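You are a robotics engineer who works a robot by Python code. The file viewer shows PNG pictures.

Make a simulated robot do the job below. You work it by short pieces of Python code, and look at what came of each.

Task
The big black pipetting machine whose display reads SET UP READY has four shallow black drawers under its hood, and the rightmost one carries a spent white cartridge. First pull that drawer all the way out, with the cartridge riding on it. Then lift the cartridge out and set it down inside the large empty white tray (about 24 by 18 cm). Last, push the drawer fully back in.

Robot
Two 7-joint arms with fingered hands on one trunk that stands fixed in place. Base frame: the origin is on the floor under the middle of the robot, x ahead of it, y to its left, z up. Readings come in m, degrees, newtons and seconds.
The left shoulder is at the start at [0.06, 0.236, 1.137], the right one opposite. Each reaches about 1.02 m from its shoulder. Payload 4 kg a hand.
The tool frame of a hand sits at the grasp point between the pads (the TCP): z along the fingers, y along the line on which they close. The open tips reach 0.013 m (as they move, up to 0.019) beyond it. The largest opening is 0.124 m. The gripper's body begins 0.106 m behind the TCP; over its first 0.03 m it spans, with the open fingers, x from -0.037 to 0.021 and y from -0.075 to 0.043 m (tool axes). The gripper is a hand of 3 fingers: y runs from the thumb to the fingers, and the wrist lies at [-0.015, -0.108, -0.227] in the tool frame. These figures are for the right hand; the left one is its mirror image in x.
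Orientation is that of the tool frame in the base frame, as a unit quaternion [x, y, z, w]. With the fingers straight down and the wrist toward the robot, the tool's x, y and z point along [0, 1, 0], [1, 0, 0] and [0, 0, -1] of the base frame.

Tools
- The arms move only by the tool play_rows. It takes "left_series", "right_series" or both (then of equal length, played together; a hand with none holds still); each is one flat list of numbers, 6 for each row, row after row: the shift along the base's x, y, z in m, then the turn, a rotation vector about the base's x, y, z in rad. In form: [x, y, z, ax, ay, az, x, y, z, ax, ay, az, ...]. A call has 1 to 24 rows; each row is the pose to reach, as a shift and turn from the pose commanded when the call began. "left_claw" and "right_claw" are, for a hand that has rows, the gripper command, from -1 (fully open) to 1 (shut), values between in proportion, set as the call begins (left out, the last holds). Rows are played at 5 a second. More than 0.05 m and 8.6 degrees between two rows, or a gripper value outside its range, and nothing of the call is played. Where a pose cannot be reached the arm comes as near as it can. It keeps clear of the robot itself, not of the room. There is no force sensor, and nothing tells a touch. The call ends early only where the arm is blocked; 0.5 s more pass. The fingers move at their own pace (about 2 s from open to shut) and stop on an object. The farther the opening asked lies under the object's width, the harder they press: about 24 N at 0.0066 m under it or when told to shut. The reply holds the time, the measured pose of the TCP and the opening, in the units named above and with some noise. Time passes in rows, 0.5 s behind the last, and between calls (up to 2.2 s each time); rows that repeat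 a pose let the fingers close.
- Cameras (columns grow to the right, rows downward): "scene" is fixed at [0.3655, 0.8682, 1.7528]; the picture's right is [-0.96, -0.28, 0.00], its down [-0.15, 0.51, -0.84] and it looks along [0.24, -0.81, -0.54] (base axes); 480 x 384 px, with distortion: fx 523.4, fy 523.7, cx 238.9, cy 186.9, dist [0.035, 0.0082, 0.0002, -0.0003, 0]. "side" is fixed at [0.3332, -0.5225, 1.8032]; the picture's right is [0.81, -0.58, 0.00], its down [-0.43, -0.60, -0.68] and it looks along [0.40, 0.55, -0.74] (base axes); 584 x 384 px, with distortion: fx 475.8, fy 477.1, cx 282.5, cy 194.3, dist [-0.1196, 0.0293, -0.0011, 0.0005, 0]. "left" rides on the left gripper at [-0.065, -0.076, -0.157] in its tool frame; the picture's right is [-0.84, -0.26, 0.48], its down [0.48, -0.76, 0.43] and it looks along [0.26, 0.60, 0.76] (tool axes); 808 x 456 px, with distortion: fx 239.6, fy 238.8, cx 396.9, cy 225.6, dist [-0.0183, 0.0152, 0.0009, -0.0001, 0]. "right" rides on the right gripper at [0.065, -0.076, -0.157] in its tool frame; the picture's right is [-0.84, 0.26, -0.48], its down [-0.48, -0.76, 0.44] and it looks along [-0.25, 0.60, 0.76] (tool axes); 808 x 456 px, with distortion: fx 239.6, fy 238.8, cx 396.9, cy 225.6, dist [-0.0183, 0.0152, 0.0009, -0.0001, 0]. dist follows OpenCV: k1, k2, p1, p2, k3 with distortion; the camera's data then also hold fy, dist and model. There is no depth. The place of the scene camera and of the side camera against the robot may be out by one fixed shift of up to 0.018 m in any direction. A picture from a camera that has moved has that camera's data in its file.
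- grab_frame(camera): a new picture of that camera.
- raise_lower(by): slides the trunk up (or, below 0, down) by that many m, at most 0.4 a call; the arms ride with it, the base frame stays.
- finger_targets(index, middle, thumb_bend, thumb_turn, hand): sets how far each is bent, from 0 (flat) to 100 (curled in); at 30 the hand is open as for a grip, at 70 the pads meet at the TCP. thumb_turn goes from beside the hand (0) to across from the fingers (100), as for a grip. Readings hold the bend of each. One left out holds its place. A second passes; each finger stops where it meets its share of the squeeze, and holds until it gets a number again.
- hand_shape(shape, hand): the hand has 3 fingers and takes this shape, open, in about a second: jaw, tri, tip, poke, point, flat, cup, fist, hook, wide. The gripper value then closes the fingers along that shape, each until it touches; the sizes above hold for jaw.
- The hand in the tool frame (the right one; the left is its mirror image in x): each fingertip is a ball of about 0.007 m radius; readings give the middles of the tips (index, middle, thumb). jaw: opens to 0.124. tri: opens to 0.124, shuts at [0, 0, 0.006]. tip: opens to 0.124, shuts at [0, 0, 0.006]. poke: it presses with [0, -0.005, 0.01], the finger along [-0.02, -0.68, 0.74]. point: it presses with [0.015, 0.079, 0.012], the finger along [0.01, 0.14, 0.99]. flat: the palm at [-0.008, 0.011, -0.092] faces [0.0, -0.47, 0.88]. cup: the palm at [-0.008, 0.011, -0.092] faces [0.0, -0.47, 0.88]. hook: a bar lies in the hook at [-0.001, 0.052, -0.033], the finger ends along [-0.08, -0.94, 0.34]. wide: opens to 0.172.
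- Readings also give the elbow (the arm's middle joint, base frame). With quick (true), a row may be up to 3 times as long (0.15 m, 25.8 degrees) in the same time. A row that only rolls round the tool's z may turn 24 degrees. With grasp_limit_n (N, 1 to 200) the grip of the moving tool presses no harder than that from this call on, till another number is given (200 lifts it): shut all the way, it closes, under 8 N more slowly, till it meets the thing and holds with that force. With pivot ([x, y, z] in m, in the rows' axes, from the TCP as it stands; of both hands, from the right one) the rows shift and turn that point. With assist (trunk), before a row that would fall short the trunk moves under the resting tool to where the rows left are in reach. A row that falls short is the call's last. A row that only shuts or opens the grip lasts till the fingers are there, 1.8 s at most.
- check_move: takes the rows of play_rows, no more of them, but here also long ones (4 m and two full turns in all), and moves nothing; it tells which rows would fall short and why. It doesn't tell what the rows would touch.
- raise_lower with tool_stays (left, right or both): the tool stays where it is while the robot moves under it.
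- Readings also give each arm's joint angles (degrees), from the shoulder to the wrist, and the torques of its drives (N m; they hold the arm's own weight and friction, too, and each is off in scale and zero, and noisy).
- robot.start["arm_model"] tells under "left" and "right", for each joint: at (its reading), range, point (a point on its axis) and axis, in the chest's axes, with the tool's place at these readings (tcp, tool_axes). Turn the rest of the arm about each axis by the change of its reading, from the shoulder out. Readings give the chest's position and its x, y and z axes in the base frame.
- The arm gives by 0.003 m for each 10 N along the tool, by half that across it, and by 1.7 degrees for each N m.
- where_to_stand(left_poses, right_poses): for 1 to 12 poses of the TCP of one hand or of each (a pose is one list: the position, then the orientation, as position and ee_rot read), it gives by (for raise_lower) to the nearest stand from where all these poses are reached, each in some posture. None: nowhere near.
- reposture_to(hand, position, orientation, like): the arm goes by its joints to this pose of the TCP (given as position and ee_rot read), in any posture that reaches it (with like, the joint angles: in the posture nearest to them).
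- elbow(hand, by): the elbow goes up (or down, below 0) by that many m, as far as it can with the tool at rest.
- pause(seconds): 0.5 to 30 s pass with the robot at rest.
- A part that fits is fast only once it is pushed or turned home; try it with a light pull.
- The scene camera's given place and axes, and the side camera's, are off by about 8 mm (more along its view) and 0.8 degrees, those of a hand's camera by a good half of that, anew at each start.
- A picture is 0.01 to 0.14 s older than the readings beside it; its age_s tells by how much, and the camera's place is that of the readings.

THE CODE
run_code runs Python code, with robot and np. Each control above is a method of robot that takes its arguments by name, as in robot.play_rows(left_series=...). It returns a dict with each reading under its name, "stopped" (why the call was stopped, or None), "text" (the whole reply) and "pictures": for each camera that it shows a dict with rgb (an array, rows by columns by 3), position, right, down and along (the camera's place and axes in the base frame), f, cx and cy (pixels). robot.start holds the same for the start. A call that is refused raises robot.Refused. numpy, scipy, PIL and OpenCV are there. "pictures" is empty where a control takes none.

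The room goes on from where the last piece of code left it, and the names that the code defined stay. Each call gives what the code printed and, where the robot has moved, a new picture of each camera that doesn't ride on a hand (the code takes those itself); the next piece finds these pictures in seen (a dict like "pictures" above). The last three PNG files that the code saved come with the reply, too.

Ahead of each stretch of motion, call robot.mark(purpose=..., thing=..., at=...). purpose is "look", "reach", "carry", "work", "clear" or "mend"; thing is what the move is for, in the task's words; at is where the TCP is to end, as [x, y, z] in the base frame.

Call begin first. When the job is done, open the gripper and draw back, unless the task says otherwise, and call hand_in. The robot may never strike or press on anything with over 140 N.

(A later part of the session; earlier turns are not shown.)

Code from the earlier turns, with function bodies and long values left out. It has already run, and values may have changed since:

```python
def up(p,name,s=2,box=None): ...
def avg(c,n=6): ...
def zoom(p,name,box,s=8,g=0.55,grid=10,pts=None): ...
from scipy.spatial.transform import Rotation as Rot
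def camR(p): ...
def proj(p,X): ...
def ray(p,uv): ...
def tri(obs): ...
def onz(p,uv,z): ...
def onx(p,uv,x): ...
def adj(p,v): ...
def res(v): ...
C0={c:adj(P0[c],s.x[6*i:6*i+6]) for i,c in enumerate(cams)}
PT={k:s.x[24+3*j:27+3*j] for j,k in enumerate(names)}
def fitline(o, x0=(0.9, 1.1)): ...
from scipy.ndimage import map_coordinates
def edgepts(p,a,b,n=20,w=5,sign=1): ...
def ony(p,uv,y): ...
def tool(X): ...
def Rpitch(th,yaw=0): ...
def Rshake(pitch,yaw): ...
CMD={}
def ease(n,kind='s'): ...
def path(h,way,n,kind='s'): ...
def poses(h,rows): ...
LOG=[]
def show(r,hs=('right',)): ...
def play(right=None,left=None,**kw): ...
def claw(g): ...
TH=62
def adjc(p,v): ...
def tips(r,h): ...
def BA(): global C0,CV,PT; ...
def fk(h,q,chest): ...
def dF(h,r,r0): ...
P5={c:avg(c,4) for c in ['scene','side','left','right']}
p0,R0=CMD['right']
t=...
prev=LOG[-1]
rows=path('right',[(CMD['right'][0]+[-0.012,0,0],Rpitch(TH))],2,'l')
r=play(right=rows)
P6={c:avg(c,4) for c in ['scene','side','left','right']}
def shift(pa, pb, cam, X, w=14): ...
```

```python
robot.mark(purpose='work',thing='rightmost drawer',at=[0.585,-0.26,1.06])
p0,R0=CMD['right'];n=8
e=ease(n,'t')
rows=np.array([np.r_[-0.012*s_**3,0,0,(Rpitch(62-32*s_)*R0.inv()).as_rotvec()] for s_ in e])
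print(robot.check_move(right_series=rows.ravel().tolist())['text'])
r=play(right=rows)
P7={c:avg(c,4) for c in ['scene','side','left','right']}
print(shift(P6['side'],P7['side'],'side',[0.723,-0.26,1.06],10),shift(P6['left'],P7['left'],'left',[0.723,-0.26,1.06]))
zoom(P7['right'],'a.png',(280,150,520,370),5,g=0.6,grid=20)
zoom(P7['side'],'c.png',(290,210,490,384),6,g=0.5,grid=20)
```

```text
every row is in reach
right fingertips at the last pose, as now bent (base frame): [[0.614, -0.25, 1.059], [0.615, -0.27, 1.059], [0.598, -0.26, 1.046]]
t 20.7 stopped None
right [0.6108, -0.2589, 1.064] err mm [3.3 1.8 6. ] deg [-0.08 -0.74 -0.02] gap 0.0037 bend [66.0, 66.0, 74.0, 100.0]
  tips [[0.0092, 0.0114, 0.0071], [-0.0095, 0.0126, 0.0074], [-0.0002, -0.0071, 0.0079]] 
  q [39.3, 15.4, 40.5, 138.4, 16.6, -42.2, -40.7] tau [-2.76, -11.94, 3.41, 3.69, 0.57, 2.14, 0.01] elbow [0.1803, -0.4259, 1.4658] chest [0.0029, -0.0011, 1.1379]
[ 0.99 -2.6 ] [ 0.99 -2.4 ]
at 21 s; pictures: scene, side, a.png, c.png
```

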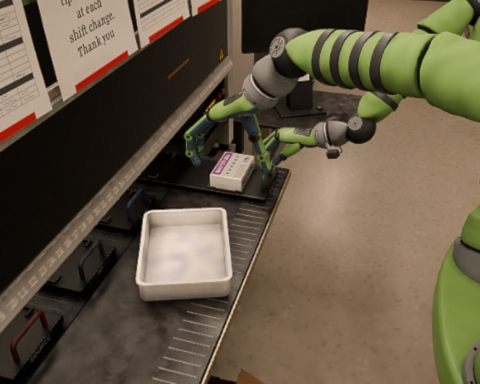

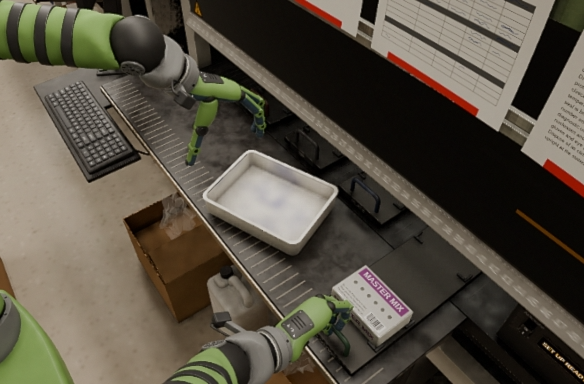

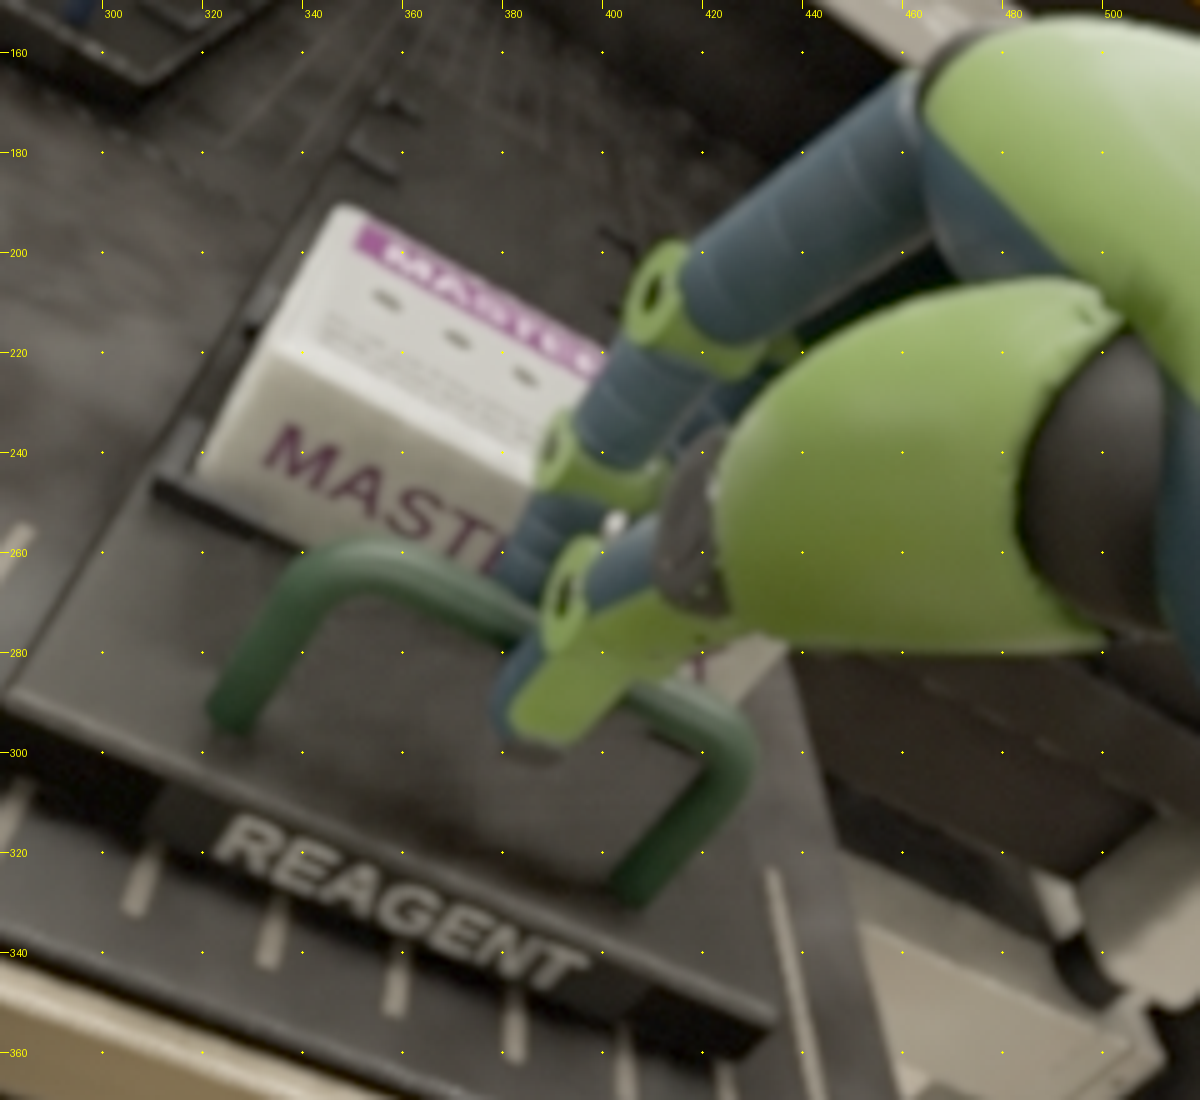

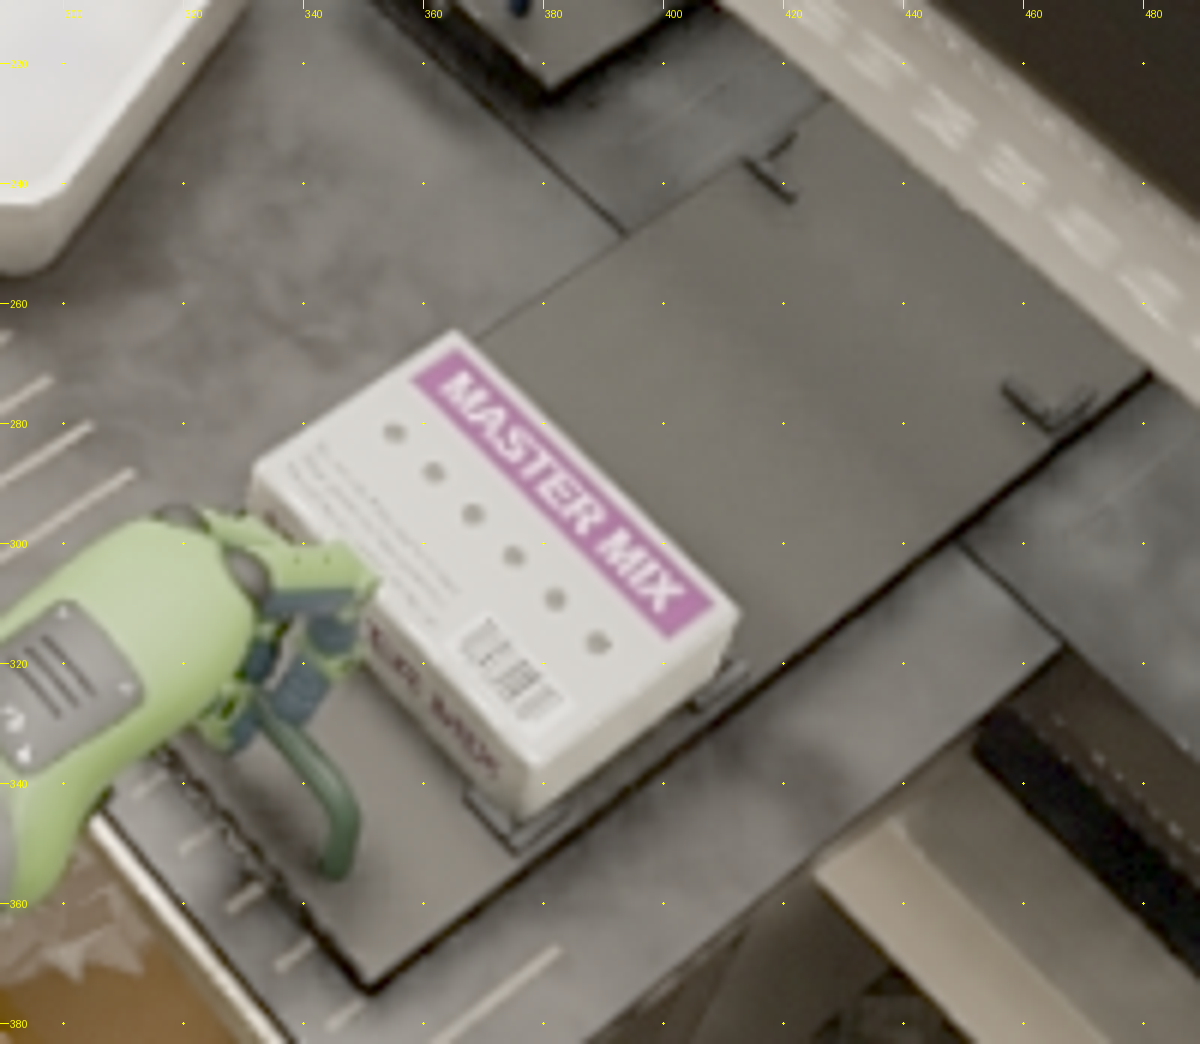

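```python
def fk2(h,q):
    m=robot.start['arm_model'][h]
    pts=[np.array(p,float) for p in m['point']];ax=[np.array(a,float) for a in m['axis']];tcp=np.array(m['tcp'],float)
    for i in range(7):
        R=Rot.from_rotvec(ax[i]/np.linalg.norm(ax[i])*np.radians(q[i]-m['at'][i]))
        for j in range(i+1,7):
            pts[j]=pts[i]+R.apply(pts[j]-pts[i]);ax[j]=R.apply(ax[j])
        tcp=pts[i]+R.apply(tcp-pts[i])
    return pts,ax,tcp
def greg(h,q):
    pts,ax,tcp=fk2(h,q);g=np.array([0,0,9.81])
    locs=[(pts[1],1),(pts[3],3),(pts[5],5),(pts[6],7),(tcp,7)]
    return np.array([[ax[i]@np.cross(L-pts[i],g) if i<n else 0 for L,n in locs] for i in range(7)])
D=[robot.start]+LOG[:2]+LOG[3:-1]
A=np.vstack([np.c_[greg('right',d['right_joint angles']),np.eye(7)*0.3] for d in D]);b=np.concatenate([d['right_joint torques'] for d in D])
th_=np.linalg.lstsq(np.vstack([A,np.eye(12)*0.2]),np.r_[b,np.zeros(12)],rcond=None)[0]
def force(r,h='right'):
    e=np.array(r[h+'_joint torques'])-np.c_[greg(h,r[h+'_joint angles']),np.eye(7)*0.3]@th_
    _,J,_=fk(h,r[h+'_joint angles'],np.zeros(3))
    return np.linalg.lstsq(J,e,rcond=None)[0].round(1),e.round(1)
for d in [robot.start]+LOG: print(force(d))
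print('foot now',onz(C0['side'],(345.3,353.5),1.0197),'start',onz(C0['side'],(448.4,277),1.0197))
print('corner now',onz(C0['side'],(351.3,373.3),1.0173),'start',onz(C0['side'],(456,291.3),1.0173))
zoom(P7['left'],'a.png',(560,90,780,260),6,g=0.9,grid=10)
zoom(P7['scene'],'b.png',(190,130,290,210),12,g=0.9,grid=10)
zoom(P7['side'],'c.png',(320,255,430,360),11,g=0.9,grid=10)
```

```text
(array([ 0.9, -0.4,  0.8]), array([-0.3,  0.1, -0.1, -1. ,  0.1,  0.3, -0. ]))
(array([ 1.3, -0. , -0.5]), array([ 0.3,  0.3,  0.1, -0.3,  0.3,  0.2,  0.1]))
(array([ 4.1,  0.3, -1.7]), array([ 0.1,  1. , -0.6, -0.5,  0. ,  0.3,  0. ]))
(array([ 2.1, -0.5, -0.7]), array([ 0.5,  0.2, -0.4, -0.6,  0.3,  0.1, -0.1]))
(array([-0.4, -1.4,  0.4]), array([ 0.8, -0.6, -0.4, -0.4,  0.4, -0.1, -0.1]))
(array([-1.8, -0.9, -2.1]), array([ 1.1,  0.9, -1.3,  0.9,  0.4,  0.4, -0.1]))
(array([-1.3,  0.6,  0.6]), array([-0.5, -0.1,  0.3,  0.5, -0.1, -0. ,  0.1]))
(array([-0.8, -0.9,  2. ]), array([ 0.1, -1. ,  0.2, -0.5, -0.3, -0.6, -0. ]))
(array([-2.1, -1.3,  0.5]), array([ 0.6, -0.5, -0.5,  0.3,  0.3, -0.1, -0.1]))
(array([-1.8,  0.8,  1.6]), array([-0.6, -0.3,  0.8,  0.5, -0.5, -0.2,  0.1]))
(array([-0.6,  2.3,  1.7]), array([-1.3, -0. ,  1.6,  0.5, -0.7, -0.2,  0.2]))
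(array([-14.7,   1.5,  -5.6]), array([ 1. ,  3.2, -1.5,  8.6,  1.3,  3.2, -0.1]))
foot now [ 0.61765055 -0.29981332  1.0197    ] start [ 0.88383368 -0.30229287  1.0197    ]
corner now [ 0.60338852 -0.33267611  1.0173    ] start [ 0.8725686  -0.33269405  1.0173    ]
at 21 s; pictures: a.png, b.png, c.png
```

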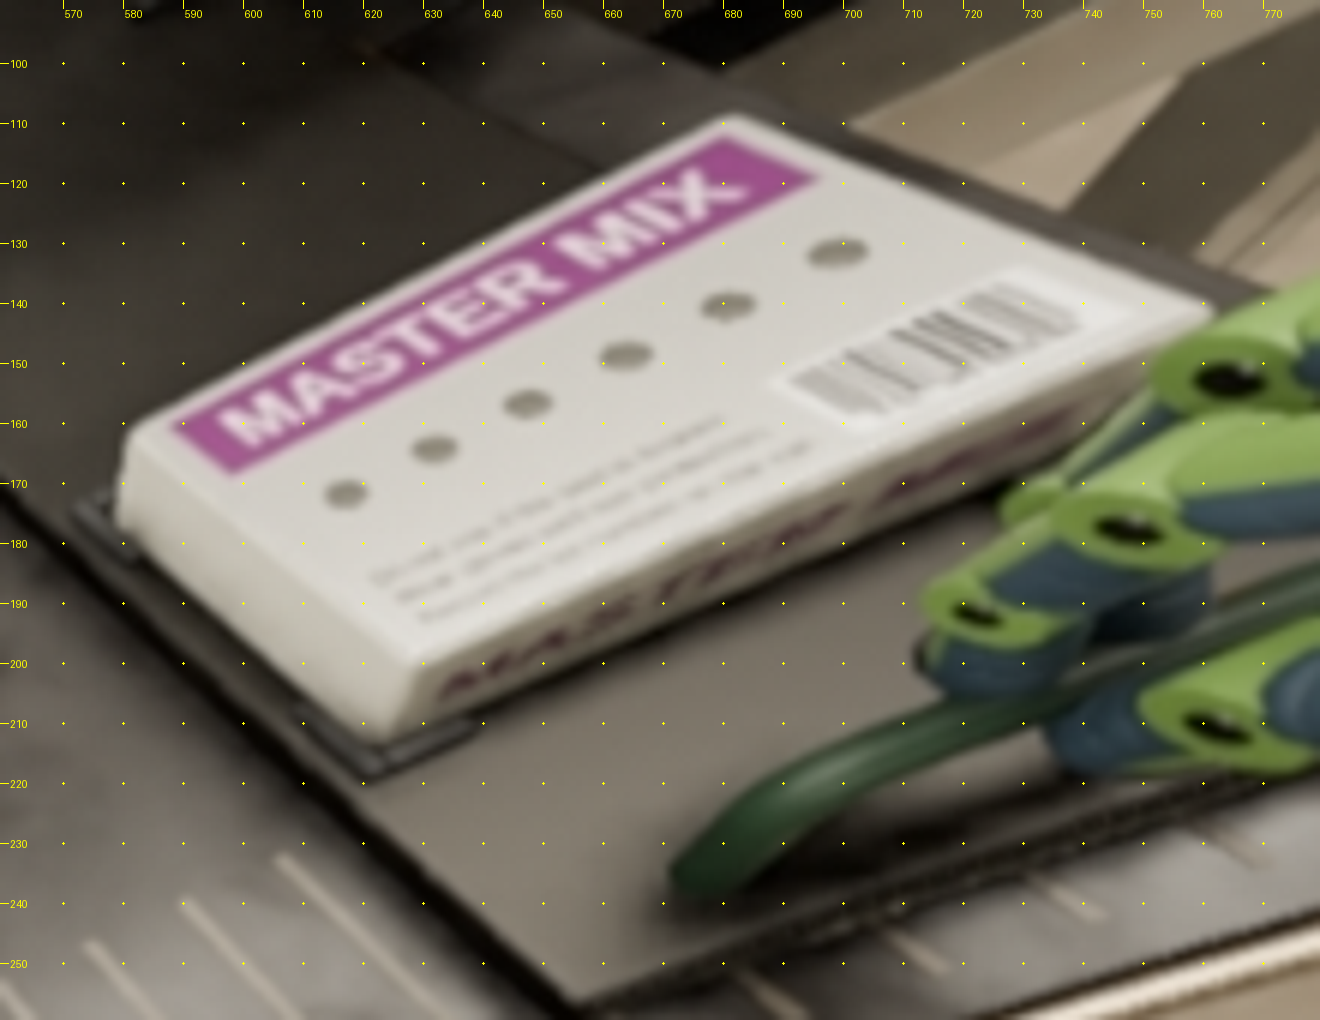

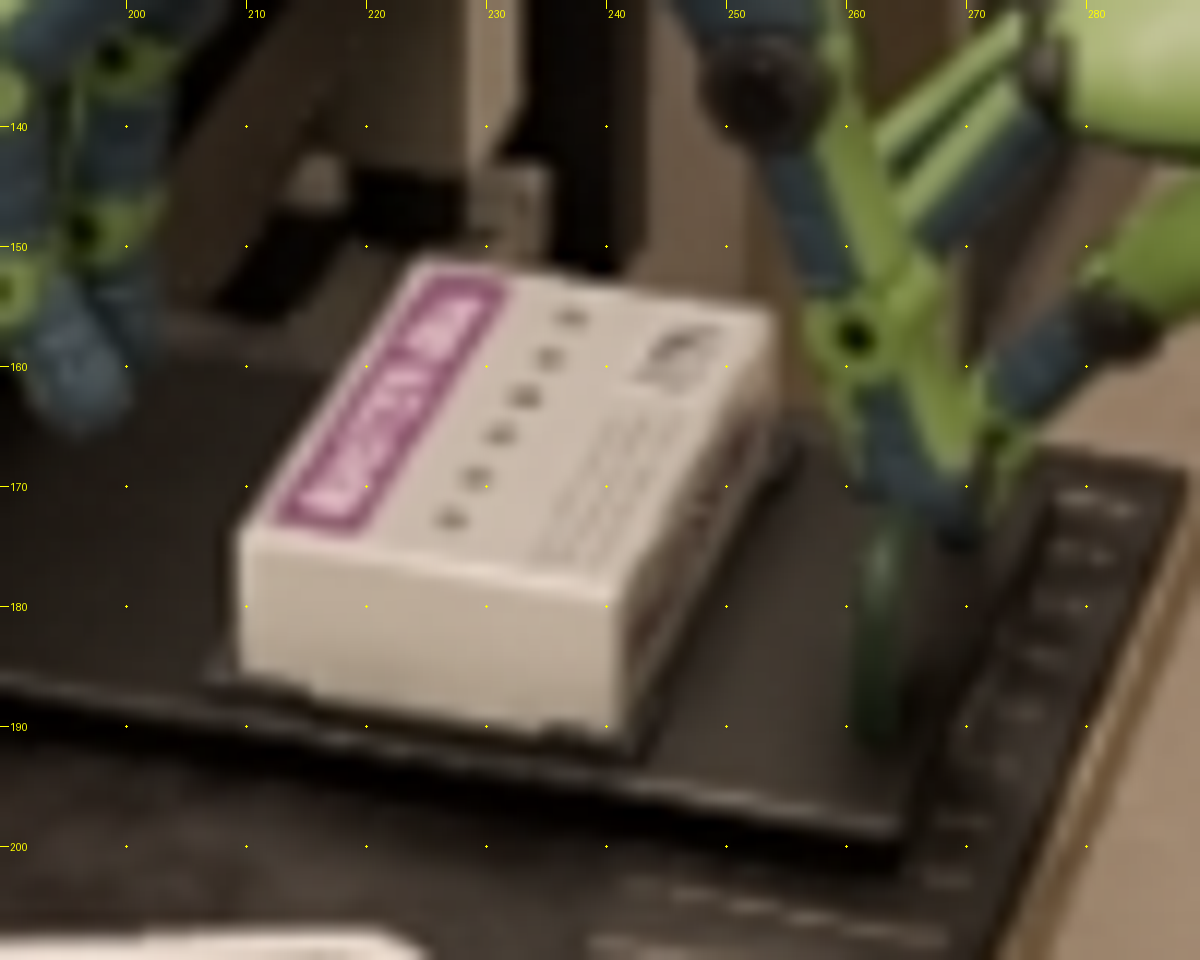

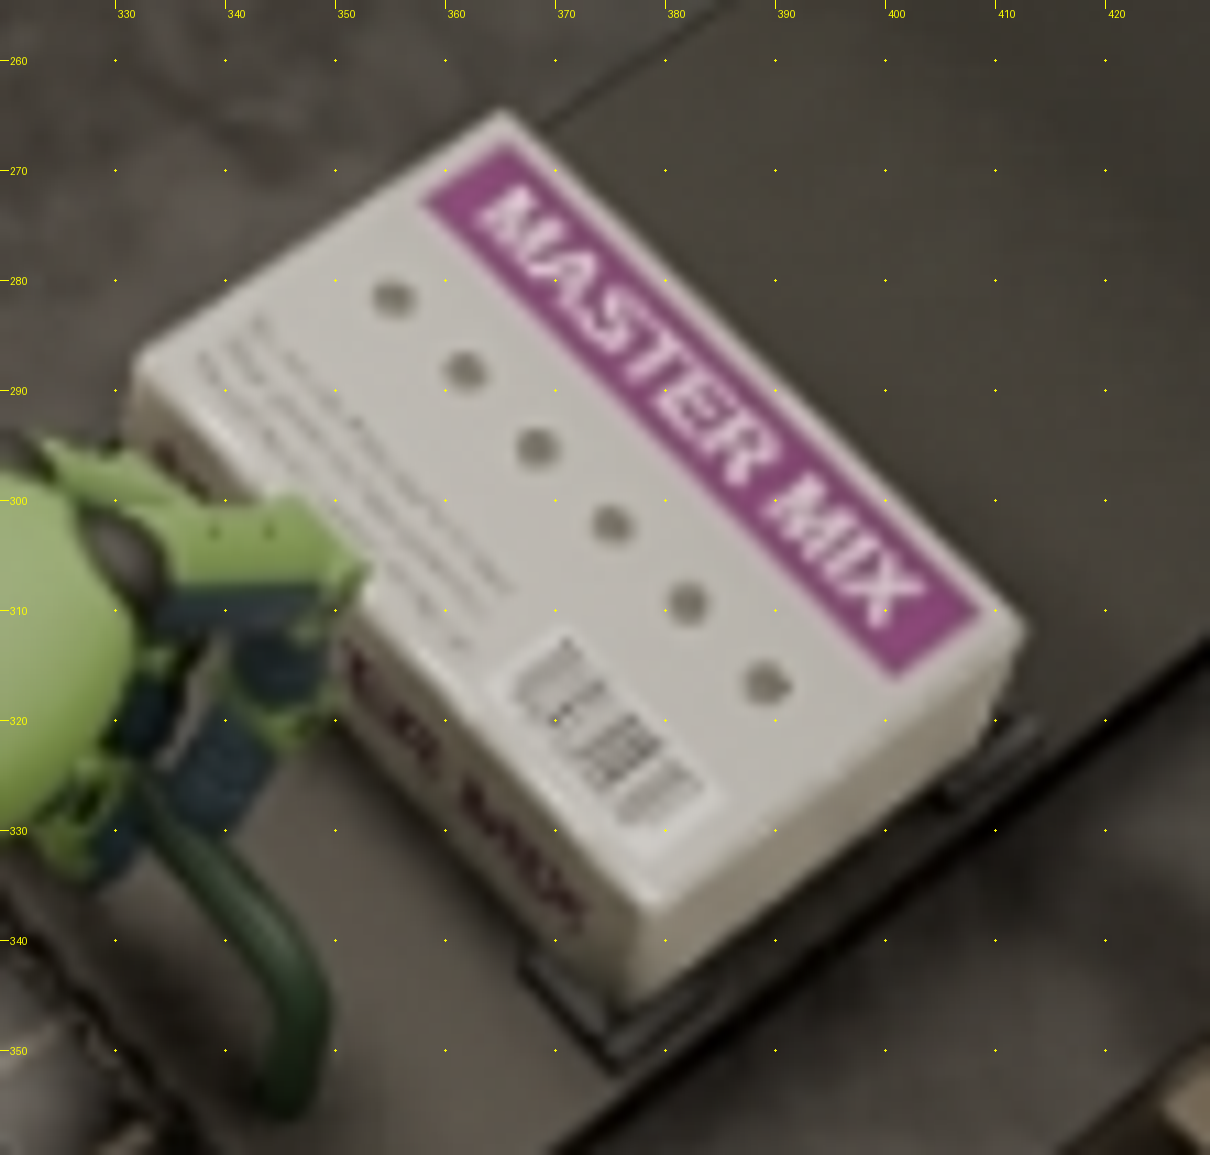

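```python
cc={'BL':dict(side=(365.2,264.3),left=(581,161),scene=(209.3,173.8)),
'BR':dict(side=(413,311.5),left=(681.5,108),scene=(224.2,151)),
'FL':dict(side=(331.6,287.3),left=(628,199.5),scene=(241,179.3)),
'FR':dict(side=(378.8,337),left=(762.5,141.5),scene=(254,155.8)),
'd1':dict(side=(355.3,281.7),left=(617,171.8),scene=(227,172.8)),
'd6':dict(side=(389.2,316.7),left=(699,131.5),scene=(237,156))}
CP={}
for k,o in cc.items():
    X=tri([(C0[c],uv) for c,uv in o.items()]);CP[k]=X
    print(k,X.round(4),{c:(proj(C0[c],X)[0]-uv).round(1).tolist() for c,uv in o.items()})
print('centre',np.mean([CP[k] for k in ('BL','BR','FL','FR')],0))
print('bottom FL',tri([(C0['left'],(622,213.5)),(C0['scene'],(241,191.5))]))
tc=np.mean([PT[k] for k in ('trBR','trFR','trBL','trFL')],0);print('tray',tc)
d=(PT['trBL']-PT['trBR']+PT['trFL']-PT['trFR'])/2;print(d,np.degrees(np.arctan2(-d[0],d[1])),np.linalg.norm(d),np.linalg.norm(PT['trBL']-PT['trFL']))
print('tray floor',tri([(C0['side'],(251,164.5)),(C0['scene'],(143,290))]),tri([(C0['left'],(452.5,203)),(C0['scene'],(149,227)),(C0['right'],(189,83))]))
print('blot',tri([(C0['side'],(277,203.5)),(C0['left'],(442,263)),(C0['right'],(108,87.5)),(C0['scene'],(178,255.5))]))
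```

```text
BL [ 0.7505 -0.198   1.0596] {'side': [0.3, -0.3], 'left': [0.1, 0.2], 'scene': [0.2, 0.1]}
BR [ 0.7509 -0.3234  1.0595] {'side': [0.2, -0.2], 'left': [-0.0, 0.1], 'scene': [0.2, 0.1]}
FL [ 0.6677 -0.1984  1.0582] {'side': [0.4, -0.3], 'left': [0.5, 0.9], 'scene': [-0.1, -0.1]}
FR [ 0.6673 -0.3226  1.0592] {'side': [-0.4, 0.4], 'left': [-0.9, -0.1], 'scene': [-0.1, -0.2]}
d1 [ 0.7093 -0.2159  1.0597] {'side': [0.2, -0.1], 'left': [-0.1, 0.2], 'scene': [0.1, -0.0]}
d6 [ 0.7092 -0.3056  1.0604] {'side': [0.2, -0.1], 'left': [-0.4, 0.2], 'scene': [0.2, -0.0]}
centre [ 0.7090918  -0.26059674  1.05915144]
bottom FL [ 0.66779611 -0.19925508  1.02118752]
tray [0.71535735 0.06619669 1.0499017 ]
[-0.08314922  0.21656423  0.00054526] 21.004150170146286 0.23197878103585315 0.17205527579826554
tray floor [0.75009793 0.19470102 1.01870112] [ 8.27623456e-01 -9.26492446e-04  1.01926743e+00]
blot [0.73084259 0.0643647  1.0065513 ]
at 21 s; pictures: none, as the robot has not moved
```

```python
robot.mark(purpose='clear',thing='handle of the rightmost drawer',at=[0.609,-0.26,1.062])
rows=np.array([[0.002,0,0.002,0,0,0]]*3)
r=play(right=rows,right_claw=claw(0.04))
print(force(r))
P8={c:avg(c,4) for c in ['side','left','right']}
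print(shift(P7['side'],P8['side'],'side',[0.72,-0.28,1.06],10),shift(P7['left'],P8['left'],'left',[0.72,-0.26,1.06]))
G=np.array([0.7102,-0.2612,1.0427])
way=[([0.622,-0.261,1.108],Rpitch(24)),([0.675,-0.261,1.118],Rpitch(12)),([G[0],G[1],1.088],Rpitch(8)),(G,Rpitch(8))]
rowsR=path('right',way,18,'t')
rowsL=path('left',[([0.46,0.27,1.27],Rpitch(0))],18)
for p,R in poses('right',rowsR):
    print(p.round(3),(p+R.apply([0,-0.06,0.004])).round(3),(p+R.apply([0,0.06,0.005])).round(3))
print(robot.check_move(right_series=rowsR.ravel().tolist(),left_series=rowsL.ravel().tolist())['text'])
zoom(P8['right'],'a.png',(280,150,520,370),4,g=0.6,grid=20)
```

```text
t 22.6 stopped None
right [0.6061, -0.2592, 1.0603] err mm [-3.4  1.5  0.3] deg [-0.12 -0.08  0.14] gap 0.0398 bend [57.0, 57.0, 57.0, 100.0]
  tips [[0.0079, 0.0273, 0.005], [-0.0083, 0.0274, 0.0048], [0.0005, -0.0279, 0.0077]] 
  q [39.3, 15.4, 40.3, 138.4, 16.8, -41.5, -40.9] tau [-3.33, -13.75, 4.69, -5.53, -0.57, -0.89, 0.14] elbow [0.1793, -0.4258, 1.4654] chest [0.0023, -0.0014, 1.1368]
(array([ 4.7,  0.5, -3.6]), array([ 0.4,  1.4, -0.2, -0.6,  0.1,  0.2,  0.1]))
[1. 0.] [1. 0.]
[ 0.61  -0.261  1.062] [ 0.559 -0.261  1.029] [ 0.664 -0.261  1.088]
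[ 0.61  -0.261  1.069] [ 0.559 -0.261  1.036] [ 0.665 -0.261  1.094]
[ 0.611 -0.261  1.079] [ 0.56  -0.261  1.047] [ 0.666 -0.261  1.104]
[ 0.614 -0.261  1.093] [ 0.562 -0.261  1.062] [ 0.67  -0.261  1.115]
[ 0.619 -0.261  1.104] [ 0.566 -0.261  1.075] [ 0.675 -0.261  1.125]
[ 0.625 -0.261  1.11 ] [ 0.572 -0.261  1.083] [ 0.683 -0.261  1.129]
[ 0.637 -0.261  1.113] [ 0.582 -0.261  1.089] [ 0.695 -0.261  1.129]
[ 0.651 -0.261  1.116] [ 0.595 -0.261  1.095] [ 0.71  -0.261  1.128]
[ 0.666 -0.261  1.118] [ 0.608 -0.261  1.1  ] [ 0.725 -0.261  1.127]
[ 0.679 -0.261  1.117] [ 0.621 -0.261  1.102] [ 0.739 -0.261  1.124]
[ 0.694 -0.261  1.11 ] [ 0.636 -0.261  1.096] [ 0.754 -0.261  1.115]
[ 0.707 -0.261  1.098] [ 0.648 -0.261  1.085] [ 0.767 -0.261  1.101]
[ 0.71  -0.261  1.085] [ 0.651 -0.261  1.073] [ 0.77  -0.261  1.088]
[ 0.71  -0.261  1.072] [ 0.651 -0.261  1.059] [ 0.77  -0.261  1.075]
[ 0.71  -0.261  1.06 ] [ 0.651 -0.261  1.047] [ 0.77  -0.261  1.063]
[ 0.71  -0.261  1.05 ] [ 0.651 -0.261  1.038] [ 0.77  -0.261  1.054]
[ 0.71  -0.261  1.045] [ 0.651 -0.261  1.032] [ 0.77  -0.261  1.048]
[ 0.71  -0.261  1.043] [ 0.651 -0.261  1.03 ] [ 0.77  -0.261  1.046]
every row is in reach
left fingertips at the last pose, as now bent (base frame): [[0.527, 0.262, 1.267], [0.527, 0.279, 1.267], [0.389, 0.27, 1.27]]
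right fingertips at the last pose, as now bent (base frame): [[0.735, -0.252, 1.043], [0.735, -0.269, 1.043], [0.681, -0.26, 1.033]]
at 23 s; pictures: scene, side, a.png
```

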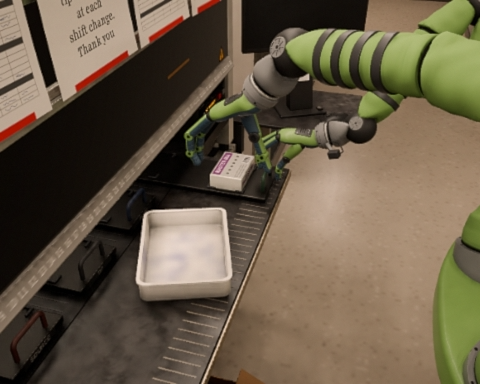

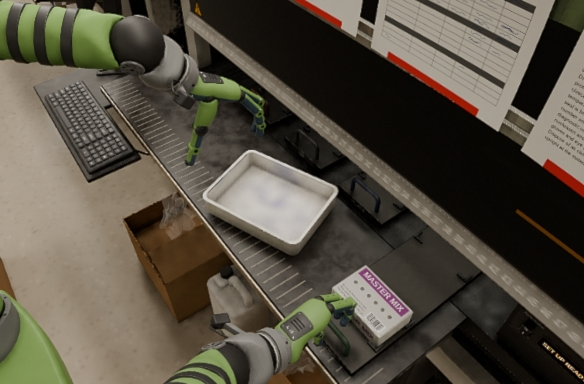

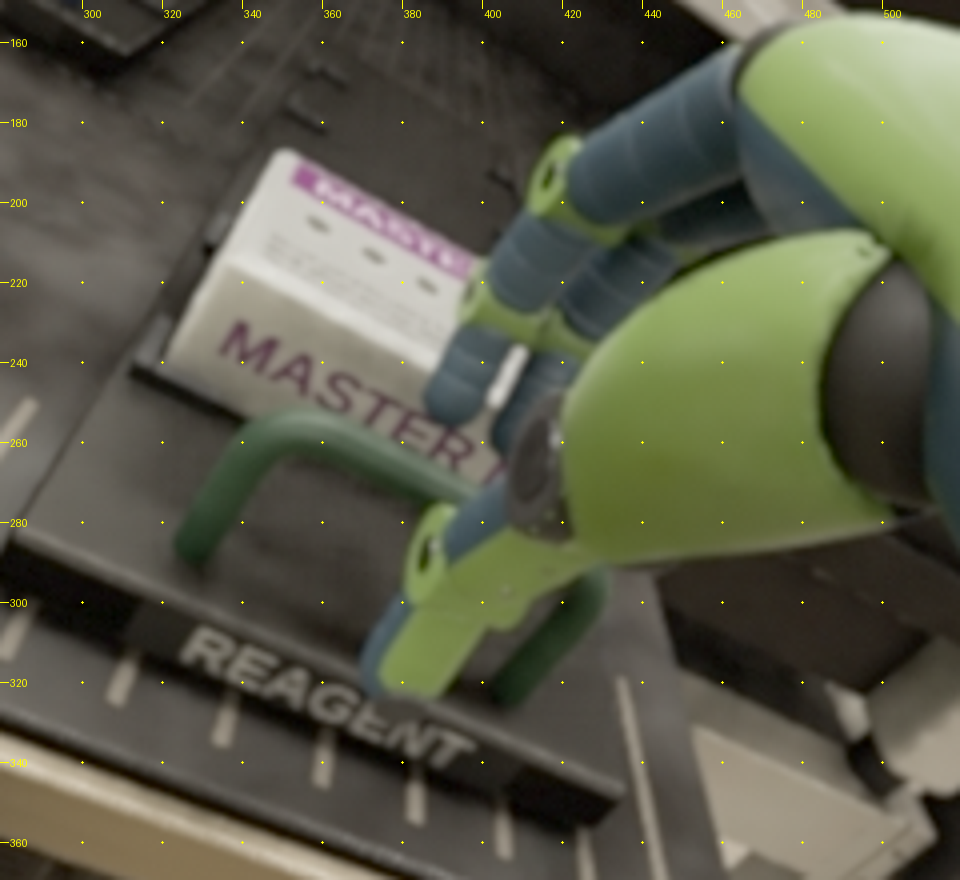

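```python
G=np.array([0.711,-0.2615,1.0428])
way=[([0.622,-0.261,1.105],Rpitch(24)),([0.675,-0.261,1.114],Rpitch(12)),([G[0],G[1],1.088],Rpitch(8)),(G,Rpitch(8))]
rowsR=path('right',way,16,'t')
rowsL=path('left',[([0.46,0.27,1.27],Rpitch(0))],16)
robot.mark(purpose='reach',thing='spent white cartridge',at=[0.709,-0.261,1.043])
r=play(right=rowsR,left=rowsL,right_claw=claw(0.110))
print(force(r))
P9={c:avg(c,4) for c in ['scene','side','left','right']}
zoom(P9['right'],'a.png',(240,120,560,420),4,g=0.7,grid=20)
zoom(P9['scene'],'b.png',(180,100,300,220),9,g=0.7,grid=10)
zoom(P9['side'],'c.png',(290,210,490,384),5,g=0.6,grid=20)
```

```text
t 27.1 stopped None
right [0.7084, -0.2618, 1.0439] err mm [-2.6 -0.3  1.1] deg [-0.07 -0.03 -0.17] gap 0.1117 bend [35.0, 34.0, 33.0, 98.0]
  tips [[0.0081, 0.0621, 0.0056], [-0.0089, 0.0624, 0.005], [-0.0001, -0.0626, 0.0037]] 
  q [19.3, 27.2, 24.8, 106.6, 87.7, -23.7, -108.5] tau [-5.24, -19.29, 5.39, -7.04, -0.2, 0.38, 0.07] elbow [0.267, -0.4031, 1.435] chest [0.0023, -0.0005, 1.1372]
left [0.4593, 0.2703, 1.2708] err mm [-0.7  0.3  0.8] deg [-0.08  0.08  0.  ] gap 0.1239 bend [30.0, 30.0, 30.0, 98.0]
  tips [[-0.0081, 0.0689, 0.0057], [0.0092, 0.0692, 0.0048], [0.0004, -0.069, 0.0017]] 
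  q [-32.2, -16.5, -13.3, 117.5, -39.7, 52.6, 29.1] tau [-2.08, -0.82, 7.56, -9.95, -0.26, -0.93, -0.21] elbow [0.0, 0.4133, 1.4851] chest [0.0023, -0.0005, 1.1372]
(array([ 3.9, -0.4, -2.3]), array([ 0.8,  1. , -0.5, -0.9,  0.3,  0.2, -0. ]))
at 27 s; pictures: scene, side, a.png, b.png, c.png
```

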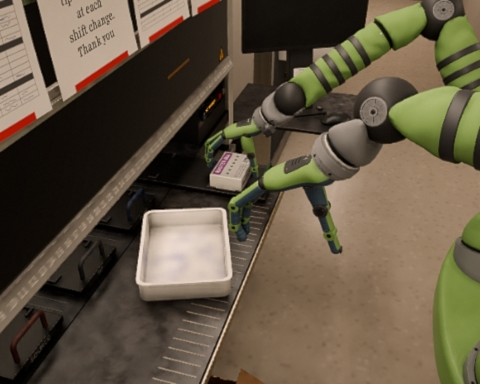

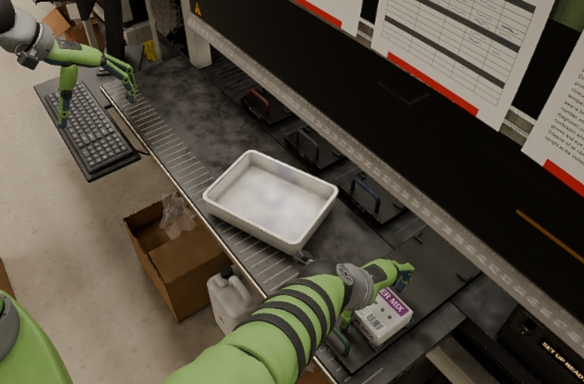

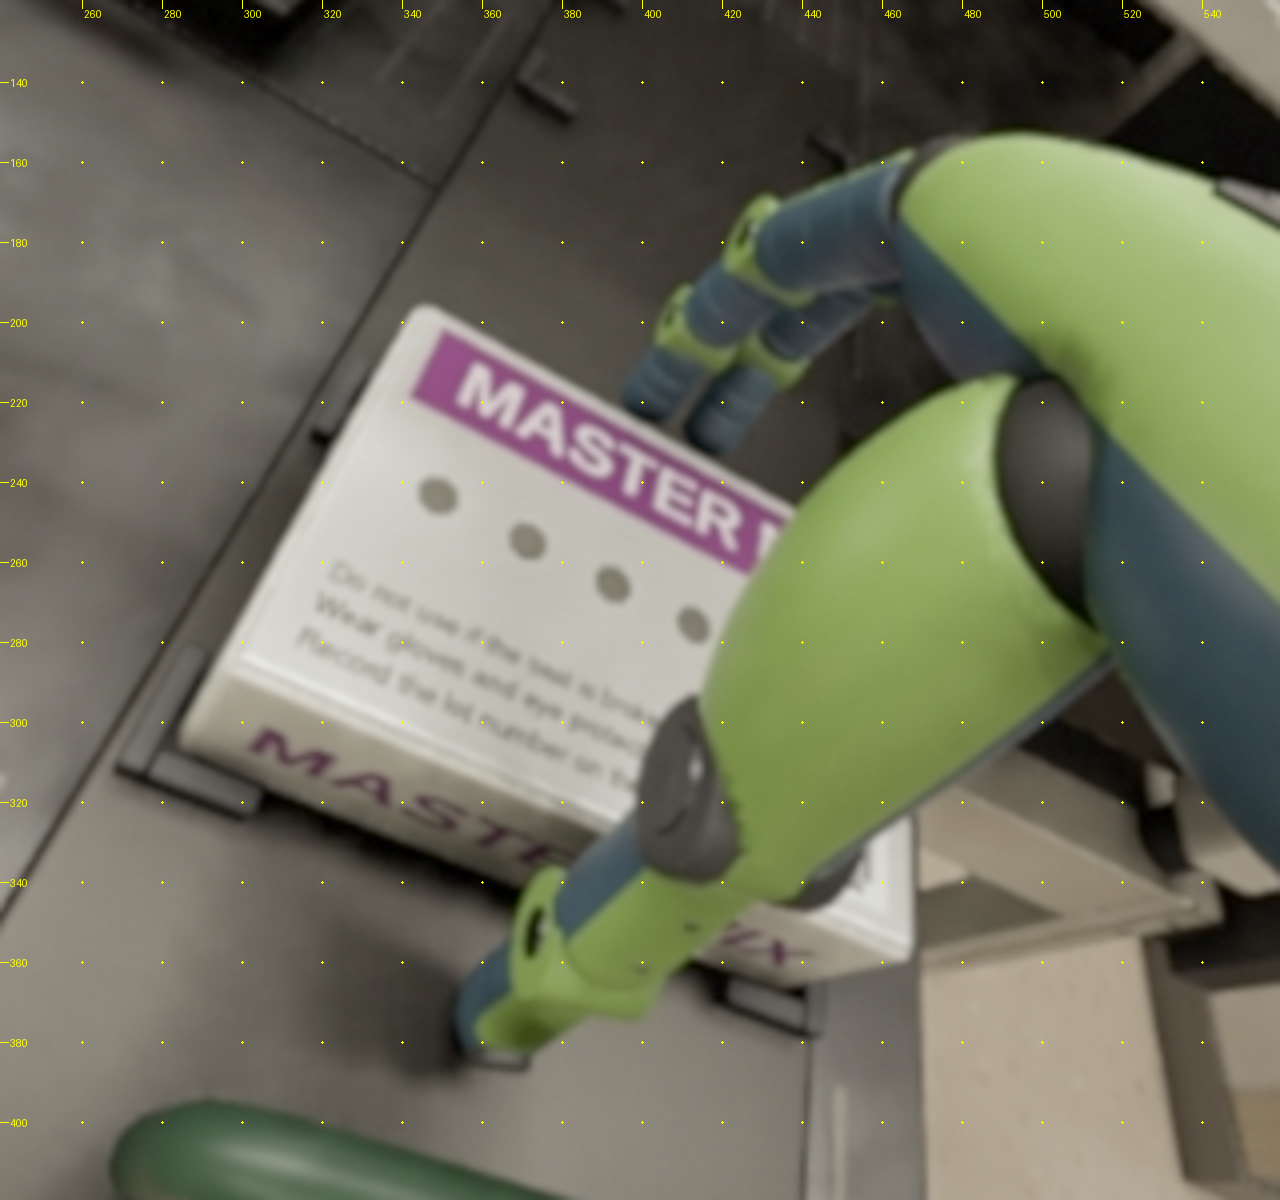

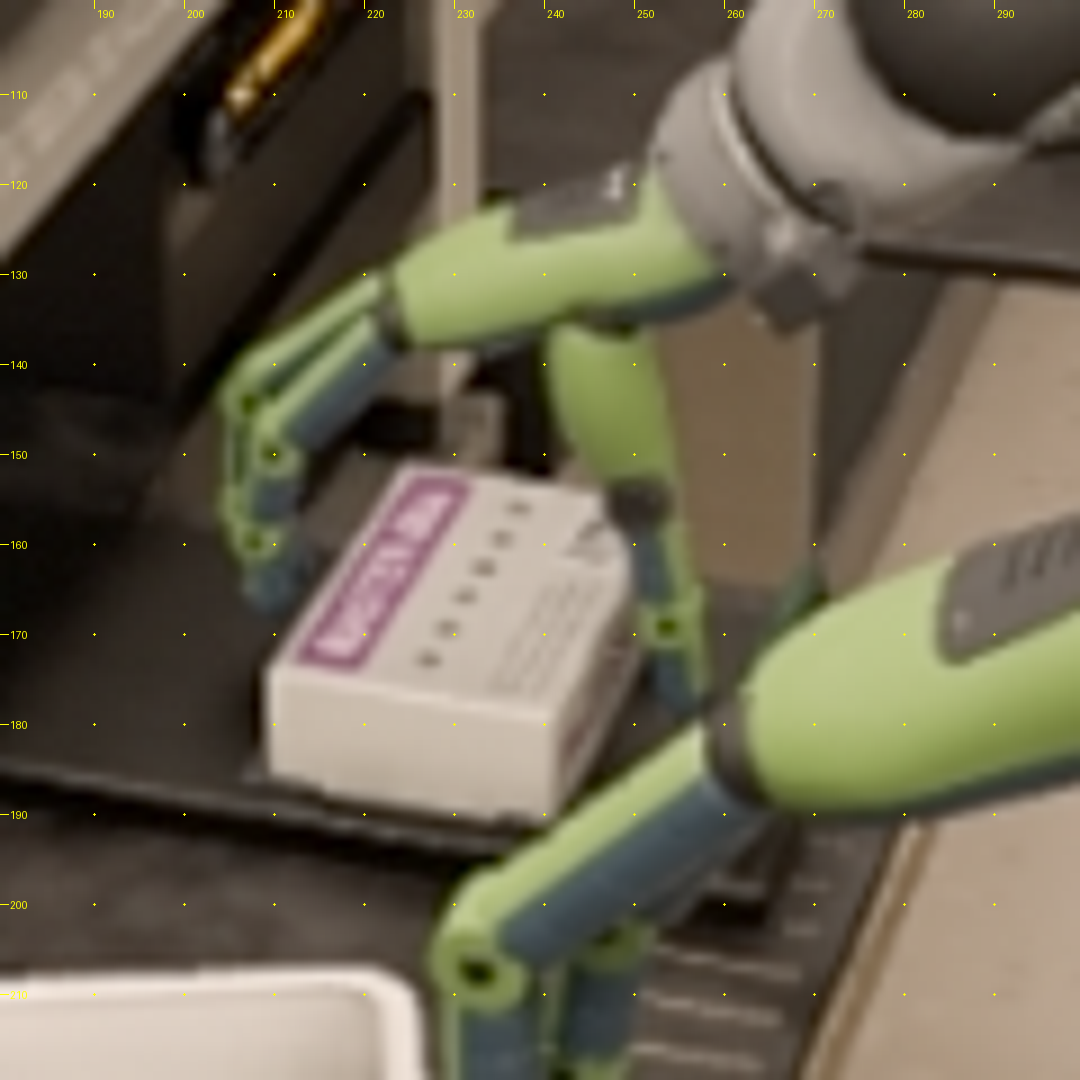

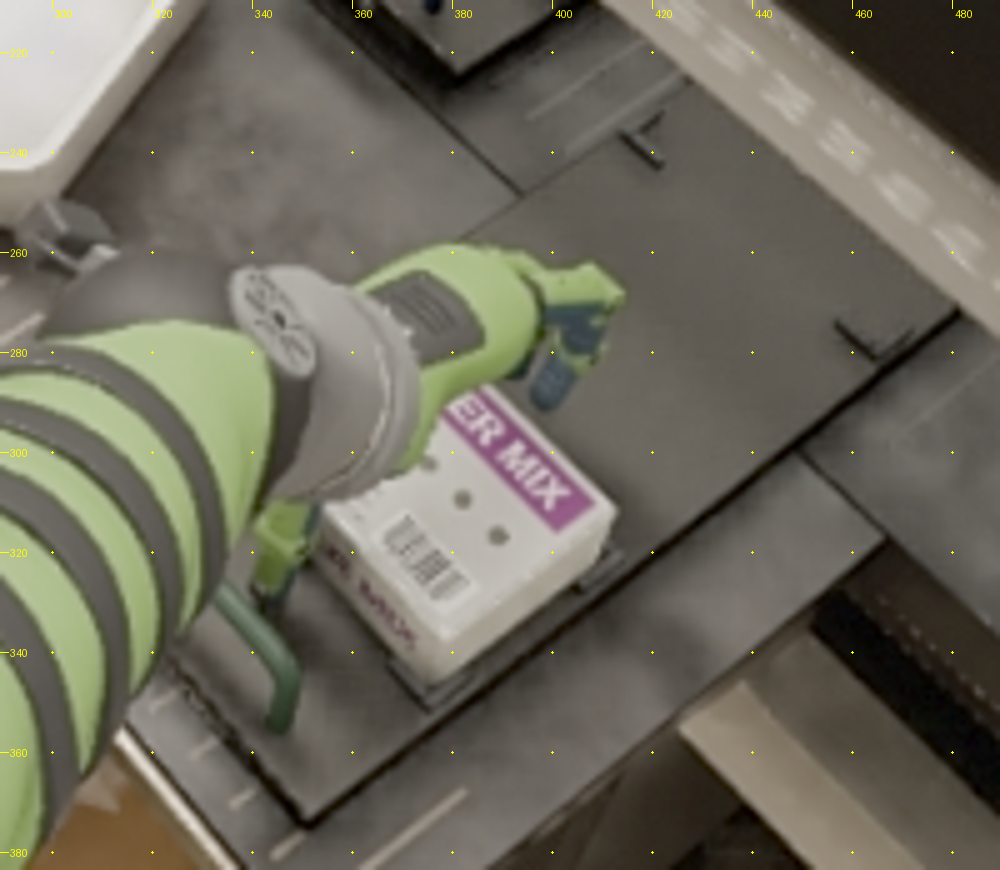

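```python
robot.mark(purpose='reach',thing='spent white cartridge',at=[0.709,-0.261,1.043])
r=play(right=np.zeros((1,6)),right_claw=1.0)
print(force(r))
P10={c:avg(c,4) for c in ['scene','side','right']}
zoom(P10['right'],'a.png',(240,120,560,420),4,g=0.7,grid=20)
zoom(P10['scene'],'b.png',(180,100,300,220),9,g=0.7,grid=10)
print(shift(P9['side'],P10['side'],'side',[0.70,-0.305,1.06],8))
TC=np.array([0.7154,0.0662]);u=np.array([np.cos(np.radians(21)),np.sin(np.radians(21))])
T_=np.r_[TC-0.004*u+[0.0025,-0.0005],1.045]
way=[([G[0],G[1],1.085],Rpitch(8)),([G[0],-0.215,1.118],Rpitch(8,3)),([T_[0],0.02,1.118],Rpitch(8,19)),([T_[0],T_[1],1.09],Rpitch(8,21)),(T_,Rpitch(8,21))]
rows=path('right',way,22,'t')
print(robot.check_move(right_series=rows.ravel().tolist())['text'])
```

```text
t 29.1 stopped None
right [0.7087, -0.2619, 1.0441] err mm [-2.3 -0.4  1.3] deg [ 0.02 -0.27 -0.24] gap 0.09 bend [42.0, 42.0, 39.0, 99.0]
  tips [[0.0086, 0.0494, 0.0046], [-0.0086, 0.051, 0.0053], [-0.001, -0.0505, 0.0076]] 
  q [19.3, 27.1, 24.8, 106.6, 87.2, -23.6, -108.0] tau [-6.2, -19.89, 5.54, -6.25, -0.34, 0.37, 0.1] elbow [0.267, -0.4031, 1.435] chest [0.0024, -0.0006, 1.1372]
(array([ 0.9,  0.2, -0.7]), array([-0.2,  0.4, -0.3, -0. ,  0.2,  0.2,  0. ]))
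[0.99 3.2 ]
every row is in reach
right fingertips at the last pose, as now bent (base frame): [[0.756, 0.091, 1.049], [0.763, 0.075, 1.049], [0.666, 0.047, 1.032]]
at 29 s; pictures: scene, side, a.png, b.png
```

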